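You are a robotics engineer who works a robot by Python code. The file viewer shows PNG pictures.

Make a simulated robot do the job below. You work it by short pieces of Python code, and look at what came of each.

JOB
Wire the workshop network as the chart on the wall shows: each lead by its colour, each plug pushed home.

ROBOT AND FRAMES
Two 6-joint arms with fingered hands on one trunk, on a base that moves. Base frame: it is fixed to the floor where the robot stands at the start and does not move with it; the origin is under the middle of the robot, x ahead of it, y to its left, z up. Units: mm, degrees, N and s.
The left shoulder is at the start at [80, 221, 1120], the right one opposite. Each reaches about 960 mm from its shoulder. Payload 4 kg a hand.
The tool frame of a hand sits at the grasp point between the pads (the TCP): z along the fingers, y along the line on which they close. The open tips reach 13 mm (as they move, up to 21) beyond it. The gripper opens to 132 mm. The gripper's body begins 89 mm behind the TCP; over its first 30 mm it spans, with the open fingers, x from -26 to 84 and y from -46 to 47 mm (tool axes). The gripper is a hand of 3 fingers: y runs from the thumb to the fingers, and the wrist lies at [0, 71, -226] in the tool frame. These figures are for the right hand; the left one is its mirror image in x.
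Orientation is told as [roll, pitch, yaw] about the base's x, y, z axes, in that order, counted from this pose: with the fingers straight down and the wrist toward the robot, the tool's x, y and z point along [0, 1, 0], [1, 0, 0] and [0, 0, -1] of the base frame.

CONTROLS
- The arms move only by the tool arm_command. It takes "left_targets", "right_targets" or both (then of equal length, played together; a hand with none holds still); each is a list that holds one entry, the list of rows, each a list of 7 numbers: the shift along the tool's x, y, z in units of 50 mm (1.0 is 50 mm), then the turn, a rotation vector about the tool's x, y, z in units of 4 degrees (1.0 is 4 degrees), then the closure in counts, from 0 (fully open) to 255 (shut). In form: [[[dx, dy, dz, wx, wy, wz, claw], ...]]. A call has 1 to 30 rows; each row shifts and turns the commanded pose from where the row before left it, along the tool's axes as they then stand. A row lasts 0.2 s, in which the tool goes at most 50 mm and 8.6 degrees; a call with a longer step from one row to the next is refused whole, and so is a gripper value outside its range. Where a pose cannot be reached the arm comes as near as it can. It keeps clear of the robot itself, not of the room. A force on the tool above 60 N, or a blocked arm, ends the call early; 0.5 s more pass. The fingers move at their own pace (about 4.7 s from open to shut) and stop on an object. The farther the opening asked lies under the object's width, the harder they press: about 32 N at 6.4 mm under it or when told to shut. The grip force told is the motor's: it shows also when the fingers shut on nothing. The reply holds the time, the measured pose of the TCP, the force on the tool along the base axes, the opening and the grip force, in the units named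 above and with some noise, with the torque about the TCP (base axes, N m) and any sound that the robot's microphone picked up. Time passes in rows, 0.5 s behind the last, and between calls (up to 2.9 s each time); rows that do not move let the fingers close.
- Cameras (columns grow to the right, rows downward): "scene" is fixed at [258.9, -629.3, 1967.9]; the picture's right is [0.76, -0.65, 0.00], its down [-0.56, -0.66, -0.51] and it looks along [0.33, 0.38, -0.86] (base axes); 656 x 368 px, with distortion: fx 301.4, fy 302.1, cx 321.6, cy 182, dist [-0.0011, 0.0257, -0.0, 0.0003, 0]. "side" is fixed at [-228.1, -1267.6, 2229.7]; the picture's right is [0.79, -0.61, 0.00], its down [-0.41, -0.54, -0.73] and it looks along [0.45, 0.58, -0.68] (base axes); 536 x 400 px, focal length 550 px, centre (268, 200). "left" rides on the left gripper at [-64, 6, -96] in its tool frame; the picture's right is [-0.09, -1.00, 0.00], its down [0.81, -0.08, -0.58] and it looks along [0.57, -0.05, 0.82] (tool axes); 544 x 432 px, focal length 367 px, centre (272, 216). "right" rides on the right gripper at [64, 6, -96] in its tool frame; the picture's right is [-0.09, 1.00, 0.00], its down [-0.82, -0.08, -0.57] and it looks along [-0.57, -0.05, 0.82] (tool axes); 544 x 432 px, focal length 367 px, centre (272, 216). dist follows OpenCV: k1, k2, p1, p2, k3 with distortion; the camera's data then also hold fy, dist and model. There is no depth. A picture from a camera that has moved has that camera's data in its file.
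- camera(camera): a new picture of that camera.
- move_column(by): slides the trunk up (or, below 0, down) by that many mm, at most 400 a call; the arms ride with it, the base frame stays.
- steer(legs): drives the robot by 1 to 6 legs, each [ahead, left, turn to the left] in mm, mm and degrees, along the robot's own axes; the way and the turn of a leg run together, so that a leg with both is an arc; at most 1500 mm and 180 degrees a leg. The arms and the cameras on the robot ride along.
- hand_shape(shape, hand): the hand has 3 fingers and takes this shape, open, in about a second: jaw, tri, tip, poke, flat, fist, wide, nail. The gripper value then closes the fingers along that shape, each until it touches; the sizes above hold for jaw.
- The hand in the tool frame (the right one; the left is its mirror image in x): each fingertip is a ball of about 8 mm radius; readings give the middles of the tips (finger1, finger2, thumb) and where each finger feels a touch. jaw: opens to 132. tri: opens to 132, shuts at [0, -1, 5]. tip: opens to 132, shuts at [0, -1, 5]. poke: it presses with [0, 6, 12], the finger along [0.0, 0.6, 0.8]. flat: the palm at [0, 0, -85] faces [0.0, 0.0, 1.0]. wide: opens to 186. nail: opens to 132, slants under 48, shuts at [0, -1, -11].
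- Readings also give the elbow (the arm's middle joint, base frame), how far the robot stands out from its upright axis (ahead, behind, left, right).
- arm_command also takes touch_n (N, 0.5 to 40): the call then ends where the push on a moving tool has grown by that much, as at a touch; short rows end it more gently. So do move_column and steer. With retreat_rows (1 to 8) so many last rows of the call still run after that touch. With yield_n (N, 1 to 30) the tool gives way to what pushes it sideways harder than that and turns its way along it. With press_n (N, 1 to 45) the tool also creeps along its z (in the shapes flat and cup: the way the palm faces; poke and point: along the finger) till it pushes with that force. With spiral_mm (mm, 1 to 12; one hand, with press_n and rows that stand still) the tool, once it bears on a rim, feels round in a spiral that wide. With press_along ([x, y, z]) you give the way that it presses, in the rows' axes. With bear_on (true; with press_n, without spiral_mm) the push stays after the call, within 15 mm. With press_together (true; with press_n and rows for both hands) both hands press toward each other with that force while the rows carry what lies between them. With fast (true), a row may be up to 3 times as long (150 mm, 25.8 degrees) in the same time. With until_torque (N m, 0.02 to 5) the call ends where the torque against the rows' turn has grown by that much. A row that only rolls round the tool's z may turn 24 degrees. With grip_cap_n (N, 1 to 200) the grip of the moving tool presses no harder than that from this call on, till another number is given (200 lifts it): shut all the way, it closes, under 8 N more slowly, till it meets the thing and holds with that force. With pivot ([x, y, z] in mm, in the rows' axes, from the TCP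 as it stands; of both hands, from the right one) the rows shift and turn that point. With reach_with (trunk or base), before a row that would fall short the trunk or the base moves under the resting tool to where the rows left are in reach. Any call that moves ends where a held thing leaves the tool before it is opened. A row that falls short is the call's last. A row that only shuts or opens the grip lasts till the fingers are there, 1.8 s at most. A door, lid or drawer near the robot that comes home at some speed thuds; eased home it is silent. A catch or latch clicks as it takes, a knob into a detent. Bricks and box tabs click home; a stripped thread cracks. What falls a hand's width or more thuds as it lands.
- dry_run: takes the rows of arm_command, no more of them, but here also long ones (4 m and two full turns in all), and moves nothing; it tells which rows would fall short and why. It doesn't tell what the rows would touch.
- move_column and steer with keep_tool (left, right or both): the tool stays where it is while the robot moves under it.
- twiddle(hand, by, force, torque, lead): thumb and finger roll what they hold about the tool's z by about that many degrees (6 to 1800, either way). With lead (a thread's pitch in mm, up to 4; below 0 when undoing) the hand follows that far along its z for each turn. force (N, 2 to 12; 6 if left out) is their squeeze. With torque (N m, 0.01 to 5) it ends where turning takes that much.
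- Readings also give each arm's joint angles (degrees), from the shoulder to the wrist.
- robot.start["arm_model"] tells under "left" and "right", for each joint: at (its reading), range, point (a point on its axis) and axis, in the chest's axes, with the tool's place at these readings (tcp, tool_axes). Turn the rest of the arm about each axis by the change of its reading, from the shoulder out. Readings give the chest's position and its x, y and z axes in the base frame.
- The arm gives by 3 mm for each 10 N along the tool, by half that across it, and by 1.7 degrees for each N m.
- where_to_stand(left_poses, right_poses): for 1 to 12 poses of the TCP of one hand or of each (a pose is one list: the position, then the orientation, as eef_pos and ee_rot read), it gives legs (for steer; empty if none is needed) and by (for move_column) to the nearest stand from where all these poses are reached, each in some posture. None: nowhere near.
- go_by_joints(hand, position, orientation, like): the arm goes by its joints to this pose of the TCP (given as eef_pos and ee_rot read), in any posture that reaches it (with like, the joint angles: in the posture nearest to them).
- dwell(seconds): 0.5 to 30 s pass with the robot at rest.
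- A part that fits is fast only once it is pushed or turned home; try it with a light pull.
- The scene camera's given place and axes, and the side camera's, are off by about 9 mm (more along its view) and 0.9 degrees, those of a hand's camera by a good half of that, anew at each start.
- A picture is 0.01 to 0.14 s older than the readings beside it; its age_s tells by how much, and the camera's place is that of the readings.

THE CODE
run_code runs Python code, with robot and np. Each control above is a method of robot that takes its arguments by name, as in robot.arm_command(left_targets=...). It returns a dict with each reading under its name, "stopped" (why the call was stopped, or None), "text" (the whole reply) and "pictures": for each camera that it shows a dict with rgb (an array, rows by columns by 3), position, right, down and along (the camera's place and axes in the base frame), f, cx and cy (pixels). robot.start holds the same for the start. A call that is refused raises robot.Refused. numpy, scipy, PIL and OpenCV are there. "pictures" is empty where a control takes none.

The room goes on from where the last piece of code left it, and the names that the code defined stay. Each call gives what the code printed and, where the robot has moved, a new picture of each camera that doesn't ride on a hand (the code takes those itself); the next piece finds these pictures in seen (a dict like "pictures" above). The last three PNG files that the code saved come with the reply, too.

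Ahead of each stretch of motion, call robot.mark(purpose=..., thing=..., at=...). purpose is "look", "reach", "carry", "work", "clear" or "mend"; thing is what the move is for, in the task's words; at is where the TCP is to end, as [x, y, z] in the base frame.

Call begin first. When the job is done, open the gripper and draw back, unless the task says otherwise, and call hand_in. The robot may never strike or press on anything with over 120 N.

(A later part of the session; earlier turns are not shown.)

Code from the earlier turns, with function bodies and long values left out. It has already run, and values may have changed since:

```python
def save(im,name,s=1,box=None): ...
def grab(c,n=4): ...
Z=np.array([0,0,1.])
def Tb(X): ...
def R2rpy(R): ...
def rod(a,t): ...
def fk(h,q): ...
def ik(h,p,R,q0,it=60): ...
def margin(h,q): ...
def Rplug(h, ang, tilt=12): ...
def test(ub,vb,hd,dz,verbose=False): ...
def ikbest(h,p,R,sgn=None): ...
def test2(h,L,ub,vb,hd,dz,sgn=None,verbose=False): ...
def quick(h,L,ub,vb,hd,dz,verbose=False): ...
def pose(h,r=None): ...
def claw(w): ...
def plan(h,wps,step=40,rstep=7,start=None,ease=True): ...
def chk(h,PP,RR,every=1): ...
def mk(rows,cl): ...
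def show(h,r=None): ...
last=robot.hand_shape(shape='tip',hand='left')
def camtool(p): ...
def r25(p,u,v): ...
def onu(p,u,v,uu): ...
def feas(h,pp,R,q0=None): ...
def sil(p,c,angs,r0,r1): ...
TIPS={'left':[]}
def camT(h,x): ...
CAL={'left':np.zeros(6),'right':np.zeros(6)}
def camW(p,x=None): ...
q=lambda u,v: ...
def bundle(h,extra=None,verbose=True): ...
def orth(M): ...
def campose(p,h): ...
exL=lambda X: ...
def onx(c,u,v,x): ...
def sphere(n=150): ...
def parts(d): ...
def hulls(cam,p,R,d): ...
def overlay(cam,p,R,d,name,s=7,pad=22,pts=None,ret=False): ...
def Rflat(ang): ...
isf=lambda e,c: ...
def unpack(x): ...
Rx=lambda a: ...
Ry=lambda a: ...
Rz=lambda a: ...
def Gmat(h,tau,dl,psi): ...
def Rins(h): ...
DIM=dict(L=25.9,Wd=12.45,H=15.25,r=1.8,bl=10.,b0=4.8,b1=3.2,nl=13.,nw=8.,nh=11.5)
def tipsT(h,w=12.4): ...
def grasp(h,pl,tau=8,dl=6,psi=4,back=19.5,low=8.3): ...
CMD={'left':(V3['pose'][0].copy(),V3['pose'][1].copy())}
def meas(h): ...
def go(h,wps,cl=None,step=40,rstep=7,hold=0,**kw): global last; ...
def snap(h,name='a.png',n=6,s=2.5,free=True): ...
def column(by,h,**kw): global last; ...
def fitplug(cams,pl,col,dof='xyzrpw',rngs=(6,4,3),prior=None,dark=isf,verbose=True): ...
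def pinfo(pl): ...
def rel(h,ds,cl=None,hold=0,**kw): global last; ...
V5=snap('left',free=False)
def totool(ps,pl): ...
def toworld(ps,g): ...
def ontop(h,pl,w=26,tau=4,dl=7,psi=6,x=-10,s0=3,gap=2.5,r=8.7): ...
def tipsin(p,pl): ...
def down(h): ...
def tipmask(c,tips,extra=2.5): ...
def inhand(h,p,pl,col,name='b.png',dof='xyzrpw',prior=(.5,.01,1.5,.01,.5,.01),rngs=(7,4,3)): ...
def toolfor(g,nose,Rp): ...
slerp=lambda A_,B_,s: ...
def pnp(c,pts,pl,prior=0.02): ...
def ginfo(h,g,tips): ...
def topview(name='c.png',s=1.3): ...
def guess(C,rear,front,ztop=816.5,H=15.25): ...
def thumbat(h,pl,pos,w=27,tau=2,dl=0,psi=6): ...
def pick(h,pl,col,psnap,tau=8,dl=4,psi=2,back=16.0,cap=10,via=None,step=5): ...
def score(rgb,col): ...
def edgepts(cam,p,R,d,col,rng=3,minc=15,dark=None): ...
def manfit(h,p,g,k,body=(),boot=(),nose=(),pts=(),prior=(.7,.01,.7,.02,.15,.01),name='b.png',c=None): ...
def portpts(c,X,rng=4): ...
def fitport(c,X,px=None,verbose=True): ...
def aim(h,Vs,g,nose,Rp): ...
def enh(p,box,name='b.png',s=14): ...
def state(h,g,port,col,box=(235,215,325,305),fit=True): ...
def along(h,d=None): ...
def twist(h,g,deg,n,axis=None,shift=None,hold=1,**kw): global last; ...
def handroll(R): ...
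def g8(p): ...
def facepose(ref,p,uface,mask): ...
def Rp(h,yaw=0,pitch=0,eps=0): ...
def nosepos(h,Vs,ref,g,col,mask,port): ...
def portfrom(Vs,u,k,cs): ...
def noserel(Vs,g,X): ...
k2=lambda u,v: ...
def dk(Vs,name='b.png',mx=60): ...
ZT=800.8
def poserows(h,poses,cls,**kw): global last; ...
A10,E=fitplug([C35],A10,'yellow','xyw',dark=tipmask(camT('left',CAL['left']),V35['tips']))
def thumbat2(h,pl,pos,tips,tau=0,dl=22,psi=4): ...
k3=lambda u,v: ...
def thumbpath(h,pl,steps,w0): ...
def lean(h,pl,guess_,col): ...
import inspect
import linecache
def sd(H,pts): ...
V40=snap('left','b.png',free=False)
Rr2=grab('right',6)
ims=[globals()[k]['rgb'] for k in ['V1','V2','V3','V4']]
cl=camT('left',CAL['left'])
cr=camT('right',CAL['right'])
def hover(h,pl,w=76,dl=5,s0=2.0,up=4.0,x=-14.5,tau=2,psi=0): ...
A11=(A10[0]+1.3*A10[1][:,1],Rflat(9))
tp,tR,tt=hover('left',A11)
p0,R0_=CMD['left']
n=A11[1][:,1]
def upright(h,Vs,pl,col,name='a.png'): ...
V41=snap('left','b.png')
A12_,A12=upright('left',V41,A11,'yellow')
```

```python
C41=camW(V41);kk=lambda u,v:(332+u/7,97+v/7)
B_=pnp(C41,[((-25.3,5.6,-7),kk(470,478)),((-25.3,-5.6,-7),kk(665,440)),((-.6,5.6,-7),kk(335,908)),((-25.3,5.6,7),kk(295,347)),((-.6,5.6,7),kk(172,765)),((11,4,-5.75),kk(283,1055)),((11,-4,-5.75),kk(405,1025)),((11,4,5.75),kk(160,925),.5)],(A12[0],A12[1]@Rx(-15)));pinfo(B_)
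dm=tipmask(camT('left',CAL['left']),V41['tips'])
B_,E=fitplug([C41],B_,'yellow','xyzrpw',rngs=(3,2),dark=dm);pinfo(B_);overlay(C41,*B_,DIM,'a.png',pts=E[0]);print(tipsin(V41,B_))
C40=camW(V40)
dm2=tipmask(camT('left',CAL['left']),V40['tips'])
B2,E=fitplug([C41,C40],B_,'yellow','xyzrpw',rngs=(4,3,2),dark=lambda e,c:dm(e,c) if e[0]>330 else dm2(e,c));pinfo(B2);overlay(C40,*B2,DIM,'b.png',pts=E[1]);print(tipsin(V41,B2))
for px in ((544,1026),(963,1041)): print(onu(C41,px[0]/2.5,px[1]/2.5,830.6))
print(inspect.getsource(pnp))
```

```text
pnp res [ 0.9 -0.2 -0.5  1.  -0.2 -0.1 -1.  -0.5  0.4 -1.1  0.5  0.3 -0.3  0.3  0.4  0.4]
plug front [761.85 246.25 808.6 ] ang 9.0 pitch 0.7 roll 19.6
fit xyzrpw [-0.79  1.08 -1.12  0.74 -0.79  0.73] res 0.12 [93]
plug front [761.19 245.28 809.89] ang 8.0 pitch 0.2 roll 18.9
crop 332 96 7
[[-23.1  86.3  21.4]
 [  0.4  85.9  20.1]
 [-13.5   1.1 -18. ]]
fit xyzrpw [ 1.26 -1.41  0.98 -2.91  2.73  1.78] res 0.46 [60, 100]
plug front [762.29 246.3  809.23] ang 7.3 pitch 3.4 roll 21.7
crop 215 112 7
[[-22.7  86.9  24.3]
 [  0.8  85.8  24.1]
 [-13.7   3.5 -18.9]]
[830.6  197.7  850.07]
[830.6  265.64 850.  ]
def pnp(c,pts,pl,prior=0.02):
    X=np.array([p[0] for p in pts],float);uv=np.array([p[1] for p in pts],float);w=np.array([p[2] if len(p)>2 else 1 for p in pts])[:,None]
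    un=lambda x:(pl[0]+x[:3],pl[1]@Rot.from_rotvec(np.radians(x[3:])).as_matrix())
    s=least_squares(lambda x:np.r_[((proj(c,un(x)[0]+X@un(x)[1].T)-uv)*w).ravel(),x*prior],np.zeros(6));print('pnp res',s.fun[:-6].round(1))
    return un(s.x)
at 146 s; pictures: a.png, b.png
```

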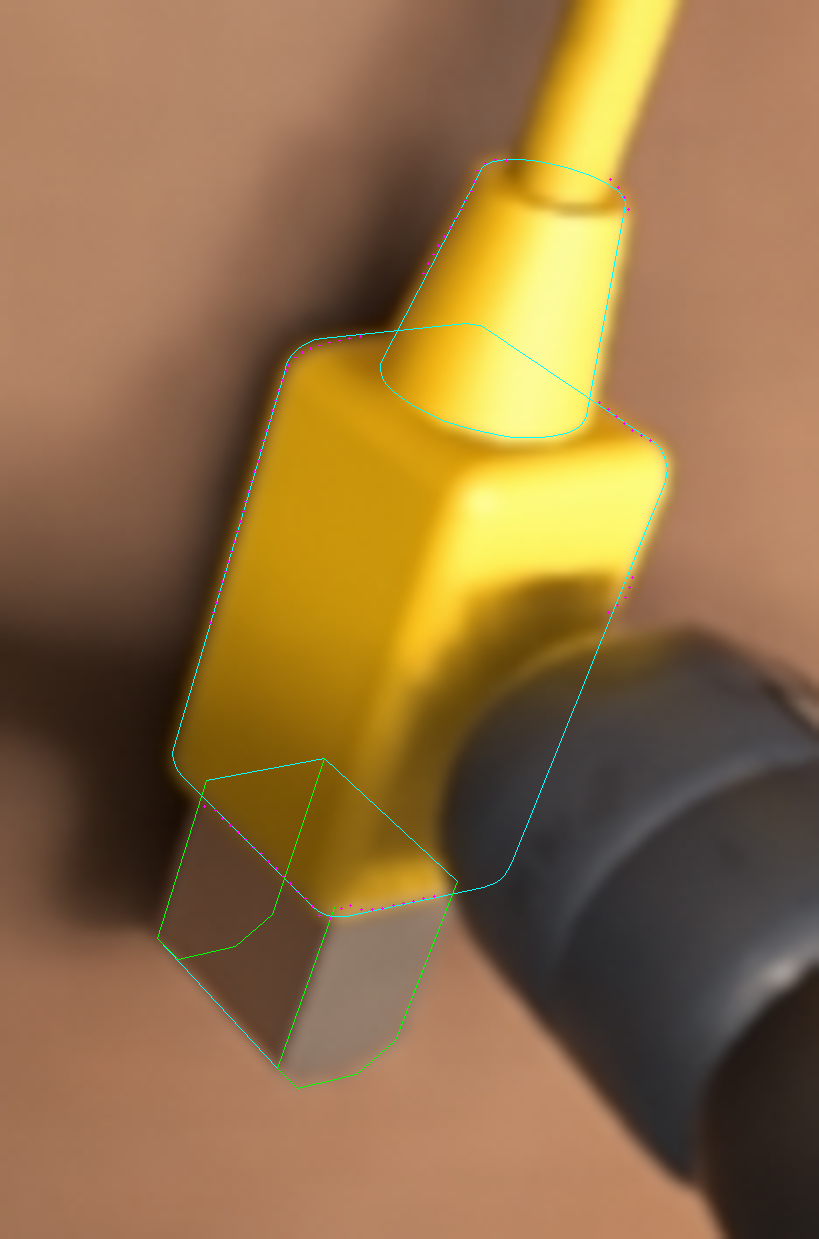

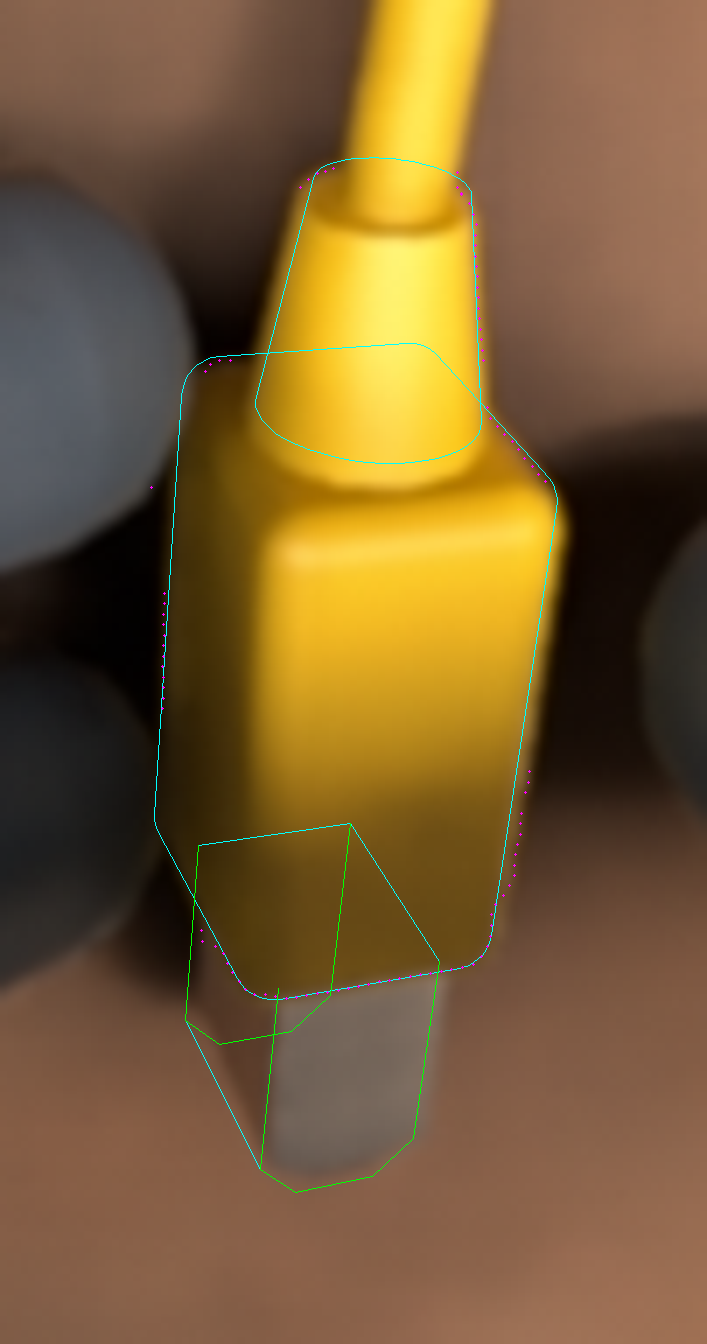

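```python
ims=[]
for k in ['V33','V34','V35','V36','V37','V38']:
    p=globals()[k];R=p['pose'][1];print(k,Tb(p['pose'][0]),'hand roll',np.degrees(np.arcsin(-R[2,1])).round(1),p['tips'])
    ims.append(p['rgb'][90:300,190:370])
save(np.vstack([np.hstack(ims[i:i+3]) for i in (0,3)]),'a.png',3)
for k in ['V35','V36','V37']:
    p=globals()[k];c=camW(p)
    for r0 in (0,15):
        B,E=fitplug([c],(A10[0],A10[1]@Rx(-r0)),'yellow','xyzrw',dark=tipmask(camT('left',CAL['left']),p['tips']));print(k,end=' ');pinfo(B);print(tipsin(p,B).tolist())
```

```text
V33 [741.92 268.09 858.19] hand roll -8.4 [[-11.9, 11.2, 5.5], [11.3, 11.6, 4.5], [-0.3, -13.3, 3.9]]
V34 [737.66 257.65 818.87] hand roll 19.1 [[-12.4, 11.8, 6.7], [11.3, 11.6, 4.5], [0.3, -11.6, 4.3]]
V35 [744.15 240.48 820.55] hand roll 12.1 [[-11.9, 14.2, 5.4], [11.3, 14.6, 6.2], [0.6, -15.3, 3.7]]
V36 [748.71 229.46 822.87] hand roll 21.9 [[-12.5, 13.4, 5.2], [11.3, 14.6, 6.2], [-0.4, -16.0, 4.4]]
V37 [745.49 242.36 821.2 ] hand roll 21.9 [[-12.5, 13.4, 5.2], [11.3, 14.6, 6.2], [-0.4, -17.0, 5.6]]
V38 [745.74 242.   820.41] hand roll 15.0 [[-12.5, 13.4, 5.2], [11.3, 14.6, 6.2], [-0.8, -14.7, 3.8]]
fit xyzrw [ 1.03 -0.18  1.31 -4.01  0.55] res 0.23 [76]
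V35 plug front [762.58 246.28 807.09] ang 11.3 pitch 0.0 roll 4.0
[[-31.5, 15.0, -4.5], [-8.4, 15.5, -3.0], [-18.3, -12.7, -14.0]]
fit xyzrw [ 1.08 -0.55  1.26 11.24  0.49] res 0.24 [75]
V35 plug front [762.62 246.33 807.05] ang 11.4 pitch 0.1 roll 3.8
[[-31.6, 15.0, -4.6], [-8.4, 15.5, -3.1], [-18.4, -12.7, -14.0]]
fit xyzrw [ -0.24  -1.38  -1.6  -12.39   1.41] res 0.15 [88]
V36 plug front [761.13 247.   810.04] ang 10.4 pitch 0.2 roll 12.4
[[-28.3, 25.0, 2.4], [-4.6, 26.4, 4.1], [-15.1, 1.7, -14.7]]
fit xyzrw [-0.17 -0.98 -1.82  2.61  1.57] res 0.14 [87]
V36 plug front [761.19 247.03 809.99] ang 10.3 pitch 0.4 roll 12.4
[[-28.3, 25.1, 2.2], [-4.6, 26.5, 4.1], [-15.1, 1.8, -14.8]]
fit xyzrw [ 2.88 -2.16  2.2  14.91 -3.1 ] res 0.76 [36]
V37 plug front [763.79 249.39 806.29] ang 14.9 pitch 0.4 roll -14.9
[[-33.1, 9.3, -8.0], [-9.6, 13.1, -7.4], [-17.7, -19.3, -11.6]]
fit xyzrw [-2.19  3.18 -4.26  1.06 -1.19] res 0.24 [31]
V37 plug front [759.79 243.89 813.27] ang 13.0 pitch -0.3 roll 13.9
[[-27.6, 6.9, 3.8], [-3.9, 9.3, 5.7], [-13.2, -16.8, -13.5]]
at 146 s; pictures: a.png
```

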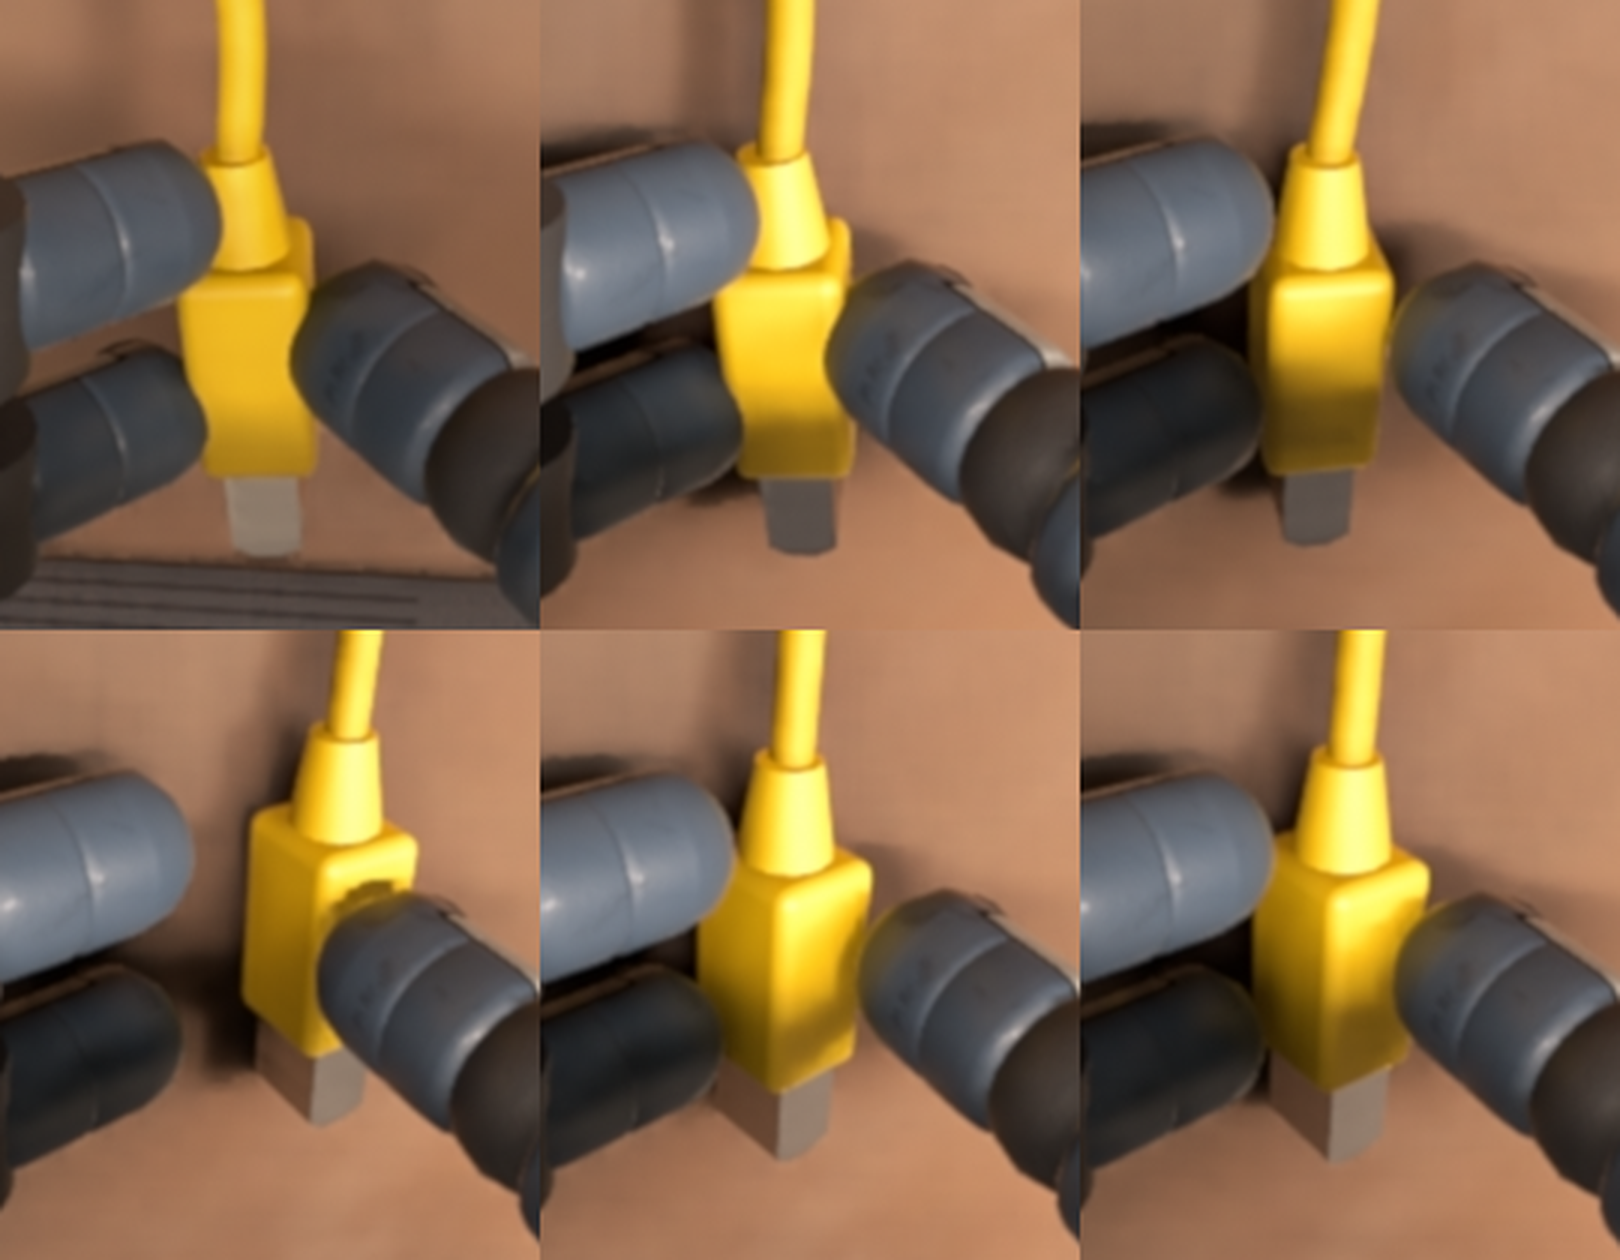

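```python
A13=(B_[0],Rflat(8.3));n=A13[1][:,1]
robot.mark(purpose='work',thing='yellow plug: roll it flat',at=[float(x) for x in CMD['left'][0]-20*n-8*Z])
rel('left',[-0.7*Z+0.4*n]*3+[-0.6*Z]*6,touch_n=1.8);print(last.get('left_touch'),last['left_fingertips'])
rel('left',[-x*n for x in (1,2,2.2,2.2,2.2,2)],press_n=3,press_along=down('left'));print(last.get('left_touch'),last['left_fingertips'])
print(last['text'][-300:])
V42=snap('left',None,free=False);print(tipsin(V42,A13));save(V42['rgb'],'b.png',6,(290,100,490,290))
```

```text
t 148.1 stop stopped in row 9 (left hand): the force on the tool changed by as much as was asked; the commanded pose now lies on the row's line, as far along as the tool got | uvz [753.95 198.05 822.  ] ang 9.1 tilt 2.2 roll -5.2 F [ 0.73 -0.73  0.9 ] w 75.9 g 0.0
   meas-cmd [0.13 0.25 0.47]
[None, None, [-0.4, -44.9, 12.0]] [[-11.8, 45.8, 5.4], [11.7, 45.4, 5.1], [-0.1, -47.8, 4.4]]
t 149.9 stop None | uvz [752.47 211.46 822.8 ] ang 9.1 tilt 2.1 roll -5.1 F [-0.64 -0.29  0.1 ] w 76.8 g 0.1
   meas-cmd [ 0.65  1.31 -0.24]
None [[-11.8, 45.8, 5.4], [11.7, 45.4, 5.1], [-0.1, -47.8, 4.4]]
turn about the tool's z of: [110.0, -230.0]
trunk travel left (down, up): [-775.0, 65.0]
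robot x, y, heading: [300.4, 41.0, -15.5]
stands out: [537.0, 290.0, 317.0, 297.0]
chest position: [304.5, 35.0, 1522.8]
chest axes: [[0.9622, -0.2725, -0.0026], [0.2725, 0.9622, 0.0006], [0.0024, -0.0013, 1.0]]
[[-23.2  77.2  -2.9]
 [  0.3  76.5  -4.1]
 [-13.2 -16.1 -12.6]]
at 150 s; pictures: scene, side, b.png
```

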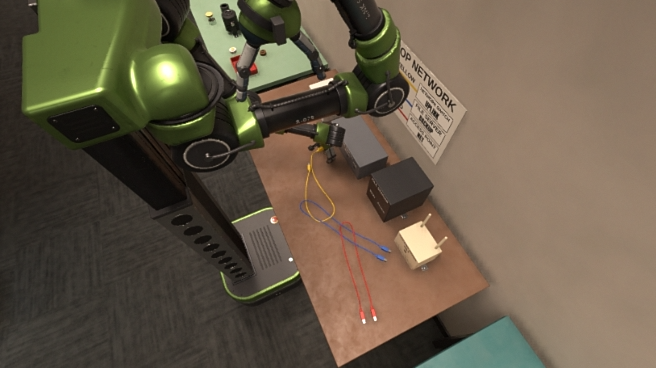

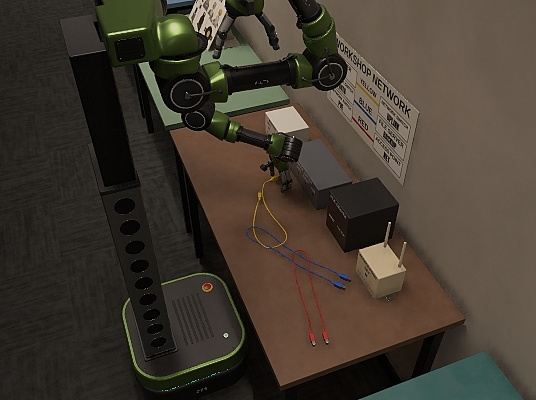

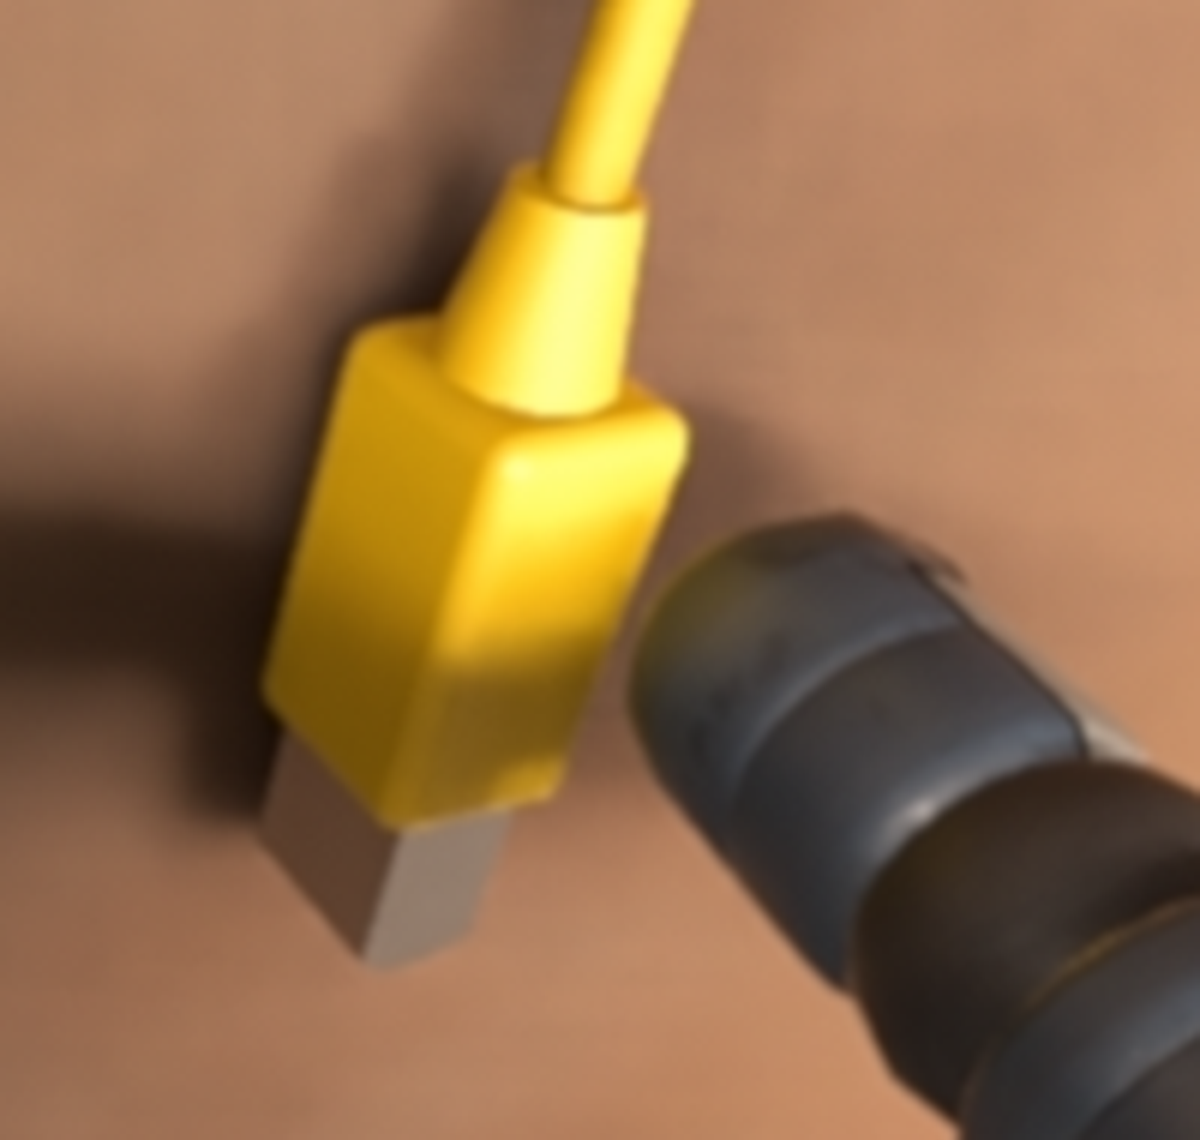

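```python
C42=camW(V42);dm=tipmask(camT('left',CAL['left']),V42['tips'])
k6=lambda u,v:(290+u/6,100+v/6)
B3=pnp(C42,[((-25.3,5.6,-7),k6(505,448)),((-25.3,-5.6,-7),k6(682,420)),((-.6,5.6,-7),k6(395,825)),((-.6,-5.6,-7),k6(555,793)),((-25.3,5.6,7),k6(360,335)),((-.6,5.6,7),k6(265,695)),((11,4,-5.75),k6(362,958)),((11,-4,-5.75),k6(472,930)),((11,4,5.75),k6(257,835),.5)],B_);pinfo(B3)
B3,E=fitplug([C42],B3,'yellow','xyzrpw',rngs=(3,2),dark=dm);pinfo(B3);overlay(C42,*B3,DIM,'a.png',pts=E[0]);print(tipsin(V42,B3))
print([l for l in last['text'].split('\n') if not l.startswith(('left','right','time','trunk','robot x','stands','chest'))])
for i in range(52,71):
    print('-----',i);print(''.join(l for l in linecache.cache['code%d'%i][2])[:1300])
```

```text
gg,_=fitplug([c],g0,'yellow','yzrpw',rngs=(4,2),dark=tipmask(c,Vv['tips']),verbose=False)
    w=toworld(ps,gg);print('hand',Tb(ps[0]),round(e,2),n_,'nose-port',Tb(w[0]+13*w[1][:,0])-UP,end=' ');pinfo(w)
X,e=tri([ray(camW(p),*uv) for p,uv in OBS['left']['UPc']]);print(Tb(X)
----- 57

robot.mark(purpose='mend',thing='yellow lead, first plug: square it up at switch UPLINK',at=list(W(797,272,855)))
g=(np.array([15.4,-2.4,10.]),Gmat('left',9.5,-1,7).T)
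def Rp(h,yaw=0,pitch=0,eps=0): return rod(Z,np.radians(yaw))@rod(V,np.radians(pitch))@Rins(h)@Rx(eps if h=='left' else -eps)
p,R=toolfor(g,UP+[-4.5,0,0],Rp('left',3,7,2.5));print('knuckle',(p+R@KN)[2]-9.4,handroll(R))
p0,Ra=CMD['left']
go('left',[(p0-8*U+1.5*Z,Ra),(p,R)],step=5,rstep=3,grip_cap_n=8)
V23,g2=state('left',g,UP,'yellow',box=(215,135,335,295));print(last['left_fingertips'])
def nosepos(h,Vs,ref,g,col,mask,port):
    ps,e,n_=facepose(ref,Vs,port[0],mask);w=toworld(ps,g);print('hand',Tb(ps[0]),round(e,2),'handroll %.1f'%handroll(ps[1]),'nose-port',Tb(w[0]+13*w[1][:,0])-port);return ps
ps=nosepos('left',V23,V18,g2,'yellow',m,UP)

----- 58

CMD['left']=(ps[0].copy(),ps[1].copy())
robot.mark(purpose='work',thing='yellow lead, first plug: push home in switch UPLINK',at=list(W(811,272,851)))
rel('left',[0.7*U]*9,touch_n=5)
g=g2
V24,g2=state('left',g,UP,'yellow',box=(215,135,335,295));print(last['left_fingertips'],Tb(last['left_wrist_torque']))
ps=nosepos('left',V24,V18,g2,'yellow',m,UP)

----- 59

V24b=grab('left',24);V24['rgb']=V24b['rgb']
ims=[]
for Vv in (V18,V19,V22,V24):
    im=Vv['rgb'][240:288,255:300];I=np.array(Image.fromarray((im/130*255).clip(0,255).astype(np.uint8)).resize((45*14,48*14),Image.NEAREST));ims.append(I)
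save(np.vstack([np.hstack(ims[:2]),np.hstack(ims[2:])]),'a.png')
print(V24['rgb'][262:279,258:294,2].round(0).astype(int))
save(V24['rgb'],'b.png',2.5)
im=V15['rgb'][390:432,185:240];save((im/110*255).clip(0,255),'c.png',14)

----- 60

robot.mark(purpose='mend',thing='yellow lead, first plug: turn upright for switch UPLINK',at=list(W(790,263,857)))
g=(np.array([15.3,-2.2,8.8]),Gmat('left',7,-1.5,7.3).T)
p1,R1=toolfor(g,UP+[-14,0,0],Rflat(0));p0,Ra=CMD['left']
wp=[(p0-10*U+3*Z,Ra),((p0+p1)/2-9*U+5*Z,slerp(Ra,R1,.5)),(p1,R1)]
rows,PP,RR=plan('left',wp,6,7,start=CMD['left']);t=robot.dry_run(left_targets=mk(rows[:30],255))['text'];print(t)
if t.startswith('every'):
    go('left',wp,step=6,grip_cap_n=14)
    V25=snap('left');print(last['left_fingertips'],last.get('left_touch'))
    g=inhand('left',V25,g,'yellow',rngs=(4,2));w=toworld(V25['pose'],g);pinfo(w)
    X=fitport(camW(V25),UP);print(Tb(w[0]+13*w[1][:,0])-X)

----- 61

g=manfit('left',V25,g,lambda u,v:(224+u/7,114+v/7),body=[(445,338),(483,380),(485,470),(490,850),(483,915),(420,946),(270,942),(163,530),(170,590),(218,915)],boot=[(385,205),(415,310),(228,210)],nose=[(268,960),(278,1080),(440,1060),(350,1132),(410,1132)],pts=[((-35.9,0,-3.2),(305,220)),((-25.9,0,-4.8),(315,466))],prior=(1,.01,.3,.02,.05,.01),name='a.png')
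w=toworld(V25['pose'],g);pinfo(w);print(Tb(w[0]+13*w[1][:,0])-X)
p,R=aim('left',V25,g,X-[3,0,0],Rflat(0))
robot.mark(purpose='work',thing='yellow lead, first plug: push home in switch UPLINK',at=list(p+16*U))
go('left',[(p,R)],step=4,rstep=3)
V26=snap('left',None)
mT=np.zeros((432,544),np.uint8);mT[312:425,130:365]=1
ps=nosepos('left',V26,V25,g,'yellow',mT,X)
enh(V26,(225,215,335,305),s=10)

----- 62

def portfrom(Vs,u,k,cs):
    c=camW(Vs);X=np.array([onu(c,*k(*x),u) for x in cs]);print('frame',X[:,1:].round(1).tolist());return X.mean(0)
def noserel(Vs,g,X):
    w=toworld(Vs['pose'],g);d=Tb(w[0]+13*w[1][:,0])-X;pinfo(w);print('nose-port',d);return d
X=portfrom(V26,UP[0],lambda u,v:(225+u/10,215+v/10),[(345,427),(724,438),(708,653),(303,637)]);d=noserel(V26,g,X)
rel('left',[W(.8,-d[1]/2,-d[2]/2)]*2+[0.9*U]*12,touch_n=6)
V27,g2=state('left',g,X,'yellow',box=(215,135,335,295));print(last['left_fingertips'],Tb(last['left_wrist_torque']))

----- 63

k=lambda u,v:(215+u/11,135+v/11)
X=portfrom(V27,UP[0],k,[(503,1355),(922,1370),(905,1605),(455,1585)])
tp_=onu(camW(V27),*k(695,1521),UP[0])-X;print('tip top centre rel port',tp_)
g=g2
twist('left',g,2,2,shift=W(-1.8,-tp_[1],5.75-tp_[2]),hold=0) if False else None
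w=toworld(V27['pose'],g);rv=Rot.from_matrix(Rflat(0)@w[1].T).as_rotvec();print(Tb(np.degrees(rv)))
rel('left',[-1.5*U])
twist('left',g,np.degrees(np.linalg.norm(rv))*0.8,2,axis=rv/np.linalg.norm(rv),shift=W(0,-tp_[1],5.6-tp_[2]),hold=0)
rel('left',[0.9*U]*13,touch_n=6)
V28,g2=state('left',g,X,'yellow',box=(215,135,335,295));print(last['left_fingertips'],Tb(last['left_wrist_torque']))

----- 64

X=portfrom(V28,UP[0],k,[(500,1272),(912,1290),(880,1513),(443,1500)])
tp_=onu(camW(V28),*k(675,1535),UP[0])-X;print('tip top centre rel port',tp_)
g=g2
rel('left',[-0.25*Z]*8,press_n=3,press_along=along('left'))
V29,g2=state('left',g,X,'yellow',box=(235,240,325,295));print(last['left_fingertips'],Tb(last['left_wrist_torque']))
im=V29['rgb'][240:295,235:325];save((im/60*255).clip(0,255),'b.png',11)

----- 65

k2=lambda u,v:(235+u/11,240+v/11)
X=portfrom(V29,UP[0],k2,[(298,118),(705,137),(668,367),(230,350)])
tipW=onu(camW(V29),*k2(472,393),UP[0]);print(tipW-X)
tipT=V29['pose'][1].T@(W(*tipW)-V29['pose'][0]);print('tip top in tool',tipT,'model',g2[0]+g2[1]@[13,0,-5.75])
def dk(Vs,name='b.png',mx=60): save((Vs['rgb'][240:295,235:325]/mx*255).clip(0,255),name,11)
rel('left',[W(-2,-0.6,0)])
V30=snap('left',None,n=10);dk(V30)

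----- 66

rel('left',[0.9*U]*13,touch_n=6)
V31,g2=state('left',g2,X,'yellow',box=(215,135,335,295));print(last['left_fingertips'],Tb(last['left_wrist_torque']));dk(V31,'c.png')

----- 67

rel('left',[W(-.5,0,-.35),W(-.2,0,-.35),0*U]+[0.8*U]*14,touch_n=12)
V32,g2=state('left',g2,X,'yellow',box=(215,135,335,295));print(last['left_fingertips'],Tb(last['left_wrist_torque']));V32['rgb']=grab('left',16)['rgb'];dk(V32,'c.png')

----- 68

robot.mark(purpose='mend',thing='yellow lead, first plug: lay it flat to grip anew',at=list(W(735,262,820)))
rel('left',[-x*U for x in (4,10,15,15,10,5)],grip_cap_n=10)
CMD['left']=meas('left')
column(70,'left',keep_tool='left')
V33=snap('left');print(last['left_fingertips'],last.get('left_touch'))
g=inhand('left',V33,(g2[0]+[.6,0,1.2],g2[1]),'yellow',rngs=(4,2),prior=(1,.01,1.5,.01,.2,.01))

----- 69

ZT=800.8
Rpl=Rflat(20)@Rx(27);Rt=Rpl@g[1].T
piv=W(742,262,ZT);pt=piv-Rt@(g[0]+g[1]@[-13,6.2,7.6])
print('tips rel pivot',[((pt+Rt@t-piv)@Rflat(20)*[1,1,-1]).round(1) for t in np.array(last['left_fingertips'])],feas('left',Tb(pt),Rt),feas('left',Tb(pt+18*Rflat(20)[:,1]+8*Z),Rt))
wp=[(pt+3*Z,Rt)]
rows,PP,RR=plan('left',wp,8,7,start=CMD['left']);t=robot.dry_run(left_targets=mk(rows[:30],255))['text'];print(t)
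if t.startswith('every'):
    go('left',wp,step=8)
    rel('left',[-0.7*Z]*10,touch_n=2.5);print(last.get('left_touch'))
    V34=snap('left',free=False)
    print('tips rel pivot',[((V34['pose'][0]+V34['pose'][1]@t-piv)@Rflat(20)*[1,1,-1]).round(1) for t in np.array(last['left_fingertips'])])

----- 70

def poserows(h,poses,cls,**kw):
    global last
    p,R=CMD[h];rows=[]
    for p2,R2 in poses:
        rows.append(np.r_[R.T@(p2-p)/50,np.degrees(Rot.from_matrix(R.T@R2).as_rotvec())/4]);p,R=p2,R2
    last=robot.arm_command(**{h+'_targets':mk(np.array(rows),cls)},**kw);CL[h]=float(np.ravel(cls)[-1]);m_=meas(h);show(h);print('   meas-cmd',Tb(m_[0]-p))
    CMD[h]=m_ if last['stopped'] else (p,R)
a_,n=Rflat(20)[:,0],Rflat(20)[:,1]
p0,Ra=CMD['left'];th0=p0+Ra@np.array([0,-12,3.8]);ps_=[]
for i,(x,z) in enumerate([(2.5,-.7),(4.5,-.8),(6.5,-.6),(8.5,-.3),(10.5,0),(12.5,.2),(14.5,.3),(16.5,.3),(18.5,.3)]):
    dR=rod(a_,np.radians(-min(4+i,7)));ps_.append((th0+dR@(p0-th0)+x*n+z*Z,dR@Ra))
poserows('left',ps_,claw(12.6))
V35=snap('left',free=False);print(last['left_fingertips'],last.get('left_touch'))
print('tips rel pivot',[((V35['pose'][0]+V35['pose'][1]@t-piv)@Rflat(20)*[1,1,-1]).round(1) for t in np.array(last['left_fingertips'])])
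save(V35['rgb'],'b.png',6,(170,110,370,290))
at 150 s; pictures: a.png
```

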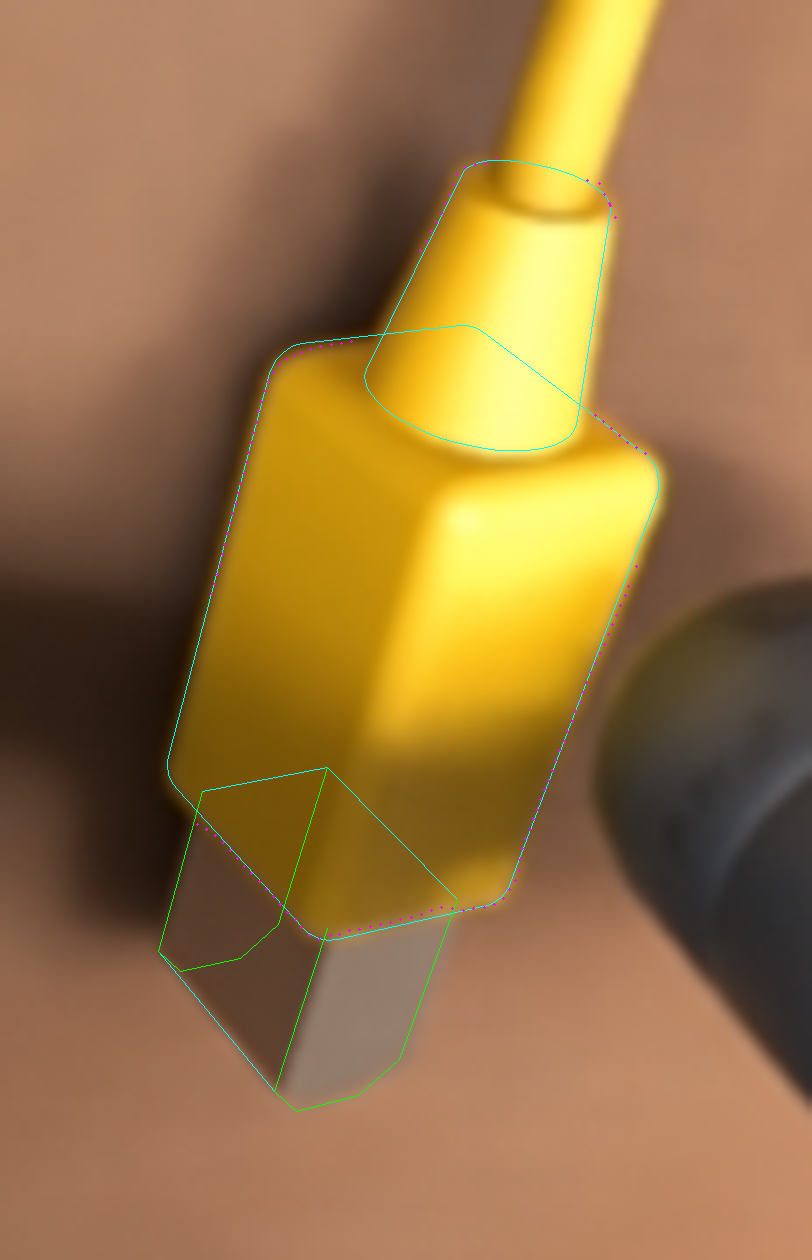

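```python
pinfo(B_);pinfo(B3);print(tipsin(V42,B3))
print([l for l in last['text'].split('\n') if not l.startswith(('left','right','time','trunk','robot x','stands','chest'))])
ims=[]
for k in ['V18','V19','V22','V24','V27','V28','V31','V32']:
    p=globals()[k];print(k,Tb(p['pose'][0]),p['tips'])
    ims.append(((p['rgb'][130:300,225:335]/160).clip(0,1)**0.7*255))
save(np.vstack([np.hstack(ims[i:i+4]) for i in (0,4)]),'a.png',4)
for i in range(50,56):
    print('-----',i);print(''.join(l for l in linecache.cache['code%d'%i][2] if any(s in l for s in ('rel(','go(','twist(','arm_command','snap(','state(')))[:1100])
```

```text
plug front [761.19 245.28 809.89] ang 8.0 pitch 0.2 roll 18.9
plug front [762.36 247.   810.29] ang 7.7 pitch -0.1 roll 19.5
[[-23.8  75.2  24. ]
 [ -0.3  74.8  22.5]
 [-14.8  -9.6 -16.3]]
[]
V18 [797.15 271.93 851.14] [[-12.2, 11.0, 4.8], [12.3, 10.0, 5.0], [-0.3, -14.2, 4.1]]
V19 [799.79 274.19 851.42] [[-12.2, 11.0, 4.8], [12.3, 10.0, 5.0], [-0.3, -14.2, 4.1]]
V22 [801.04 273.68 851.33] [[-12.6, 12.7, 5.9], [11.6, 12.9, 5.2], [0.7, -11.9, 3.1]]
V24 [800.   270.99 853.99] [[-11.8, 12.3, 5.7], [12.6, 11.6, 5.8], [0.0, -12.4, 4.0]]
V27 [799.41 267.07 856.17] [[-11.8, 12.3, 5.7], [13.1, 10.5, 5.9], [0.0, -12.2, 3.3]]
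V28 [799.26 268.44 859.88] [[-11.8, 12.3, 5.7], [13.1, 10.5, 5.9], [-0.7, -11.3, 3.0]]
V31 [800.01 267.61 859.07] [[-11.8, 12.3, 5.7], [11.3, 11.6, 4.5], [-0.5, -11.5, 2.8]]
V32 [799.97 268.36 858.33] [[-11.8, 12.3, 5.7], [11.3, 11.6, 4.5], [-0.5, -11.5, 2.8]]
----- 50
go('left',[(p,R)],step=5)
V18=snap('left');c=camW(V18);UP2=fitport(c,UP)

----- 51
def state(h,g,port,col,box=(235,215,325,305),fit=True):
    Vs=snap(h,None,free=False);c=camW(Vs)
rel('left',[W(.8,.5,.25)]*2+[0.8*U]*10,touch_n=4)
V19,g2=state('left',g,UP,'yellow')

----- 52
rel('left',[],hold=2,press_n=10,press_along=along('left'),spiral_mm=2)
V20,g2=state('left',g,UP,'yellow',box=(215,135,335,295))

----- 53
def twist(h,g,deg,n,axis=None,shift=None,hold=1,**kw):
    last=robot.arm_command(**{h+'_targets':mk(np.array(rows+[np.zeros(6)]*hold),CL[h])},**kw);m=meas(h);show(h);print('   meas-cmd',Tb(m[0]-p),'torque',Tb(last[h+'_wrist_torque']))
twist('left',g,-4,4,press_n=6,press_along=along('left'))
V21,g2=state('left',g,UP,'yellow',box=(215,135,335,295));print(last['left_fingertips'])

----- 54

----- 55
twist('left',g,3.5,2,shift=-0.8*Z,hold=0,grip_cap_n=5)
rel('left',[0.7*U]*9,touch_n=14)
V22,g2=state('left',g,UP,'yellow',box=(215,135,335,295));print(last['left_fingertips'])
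at 150 s; pictures: a.png
```

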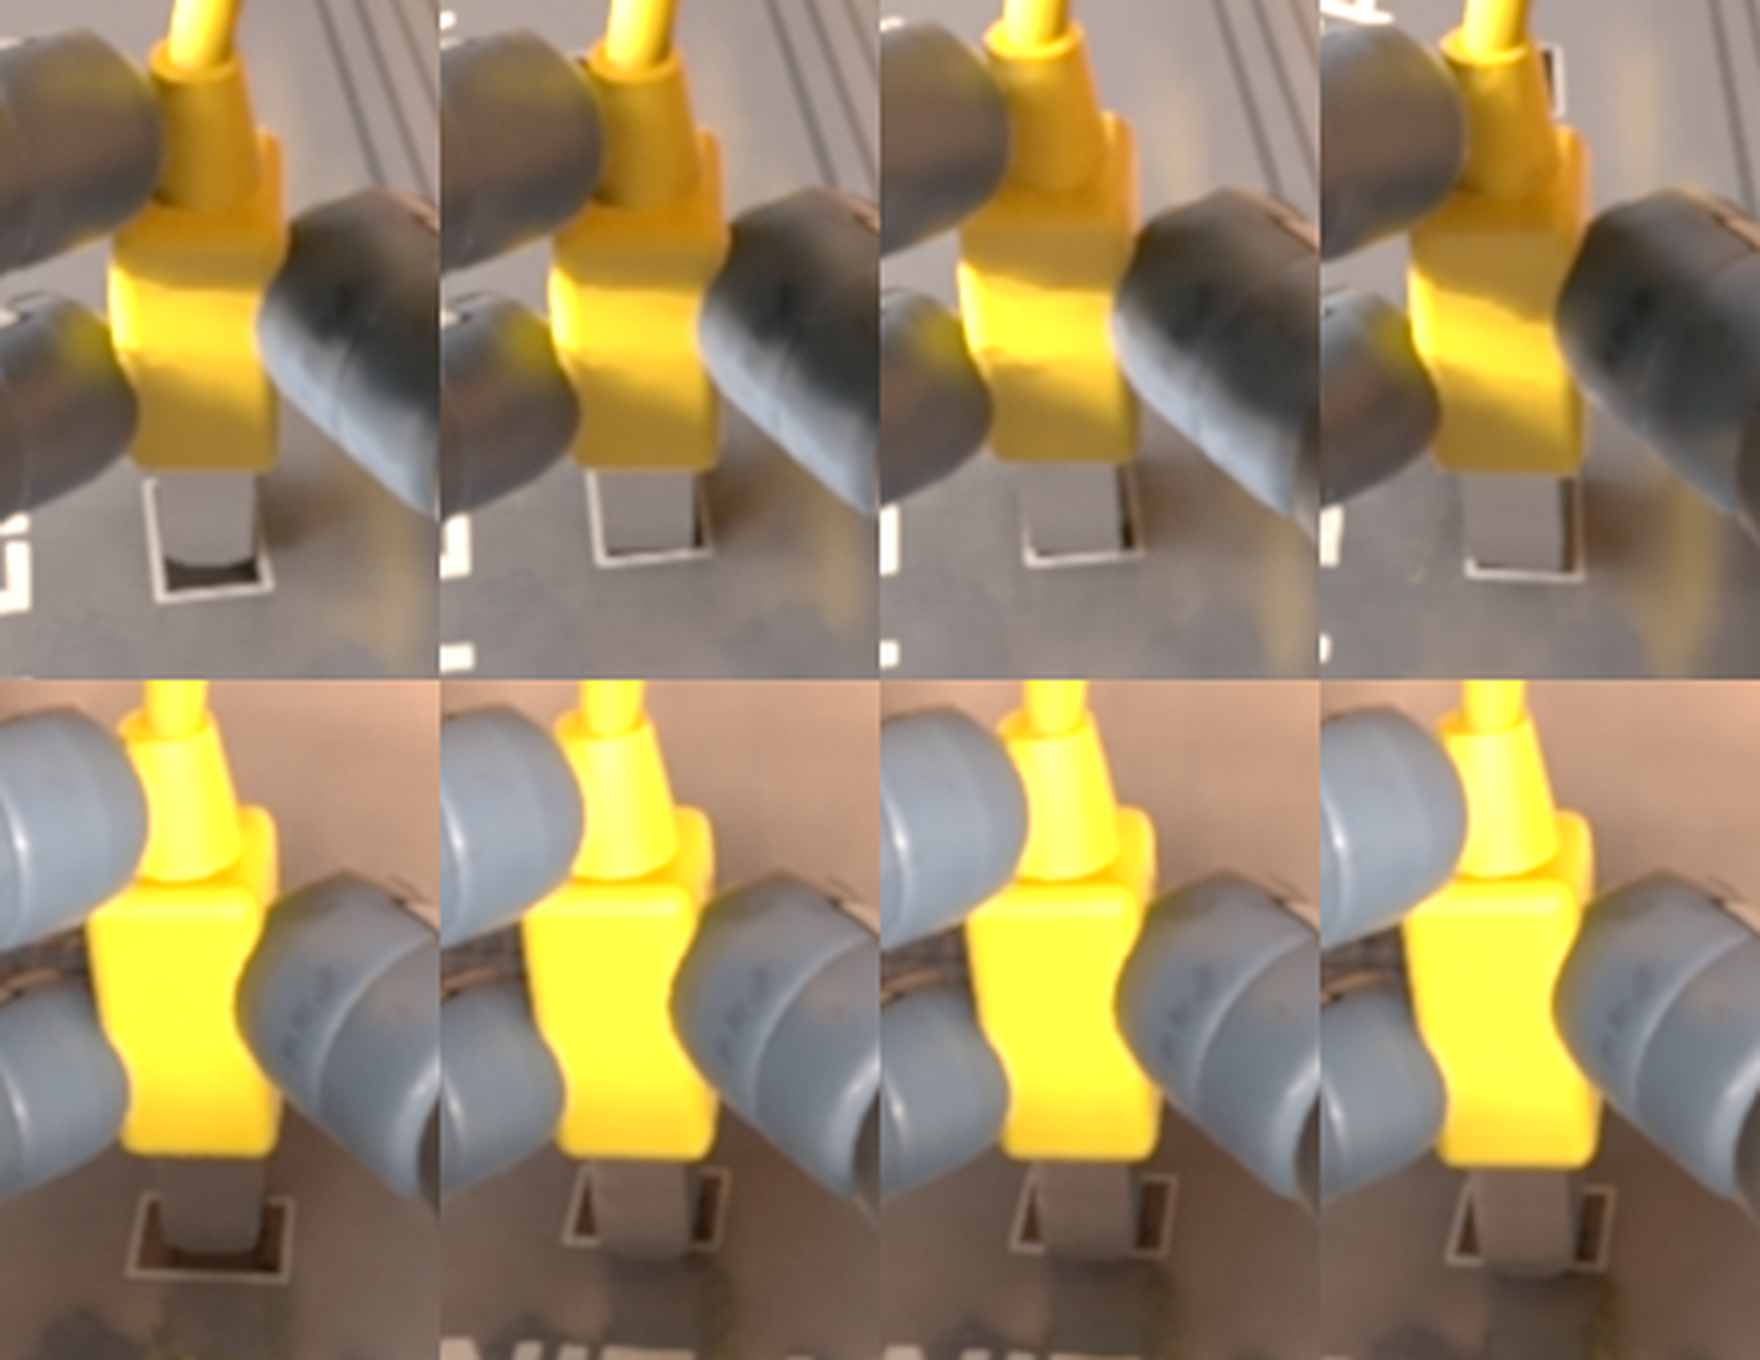

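```python
A14=(np.r_[((B3[0]+B_[0])/2)[:2],ZT+7.6]+0.6*Rflat(8)[:,0],Rflat(7.8))
gp,gR,tt=grasp('left',A14,tau=6,dl=-1,psi=2.5,back=16.5,low=9.0);print(tt,feas('left',Tb(gp),gR))
robot.mark(purpose='mend',thing='yellow plug: grip it as it leans',at=[float(x) for x in gp])
p0,R0_=CMD['left'];N=9
poserows('left',[(p0+(gp+2*Z-p0)*np.r_[[min(1,(i+1.6)/N)]*2,(i+1)/N],slerp(R0_,gR,(i+1)/N)) for i in range(N)],[claw(76-(76-24)*(i+1)/N) for i in range(N)])
rel('left',[-0.6*Z]*8,touch_n=2);print(last.get('left_touch'),last['left_fingertips'])
V43=snap('left',None,free=False);C43=camW(V43)
B4,E=fitplug([C43],B3,'yellow','xyzrw',dark=tipmask(camT('left',CAL['left']),V43['tips']));pinfo(B4);print(tipsin(V43,B4));overlay(C43,*B4,DIM,'a.png',pts=E[0],pad=50,s=5)
```

```text
[[-29.88  13.8   -1.38]
 [ -5.63  14.86  -3.93]
 [-16.5  -14.86  -2.84]] (array([-24.,   6.,   0.,  71., -36., -93., -55.]), np.float64(0.0))
t 152.3 stop None | uvz [744.53 244.04 817.4 ] ang 5.3 tilt 5.8 roll 0.8 F [-0.34  0.11  0.7 ] w 23.6 g 0.1
   meas-cmd [-0.26  0.37 -0.03]
t 154.3 stop stopped in row 6 (left hand): the force on the tool changed by as much as was asked; the commanded pose now lies on the row's line, as far along as the tool got | uvz [742.33 244.45 816.5 ] ang 5.4 tilt 5.8 roll 0.8 F [ 0.34 -0.11 -0.2 ] w 23.2 g 0.1
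   meas-cmd [-1.47  1.72  3.57]
None [[-12.6, 19.4, 4.3], [12.0, 19.8, 6.0], [0.0, -21.6, 3.7]]
fit xyzrw [-1.71 -0.86 -1.41 -2.92 -0.26] res 0.21 [141]
plug front [760.49 248.1  811.31] ang 7.9 pitch -0.1 roll 22.4
[[-30.2  17.6   7.5]
 [ -5.6  19.4   7.3]
 [-15.9 -19.2  -9.1]]
crop 197 91 5
at 154 s; pictures: scene, side, a.png
```

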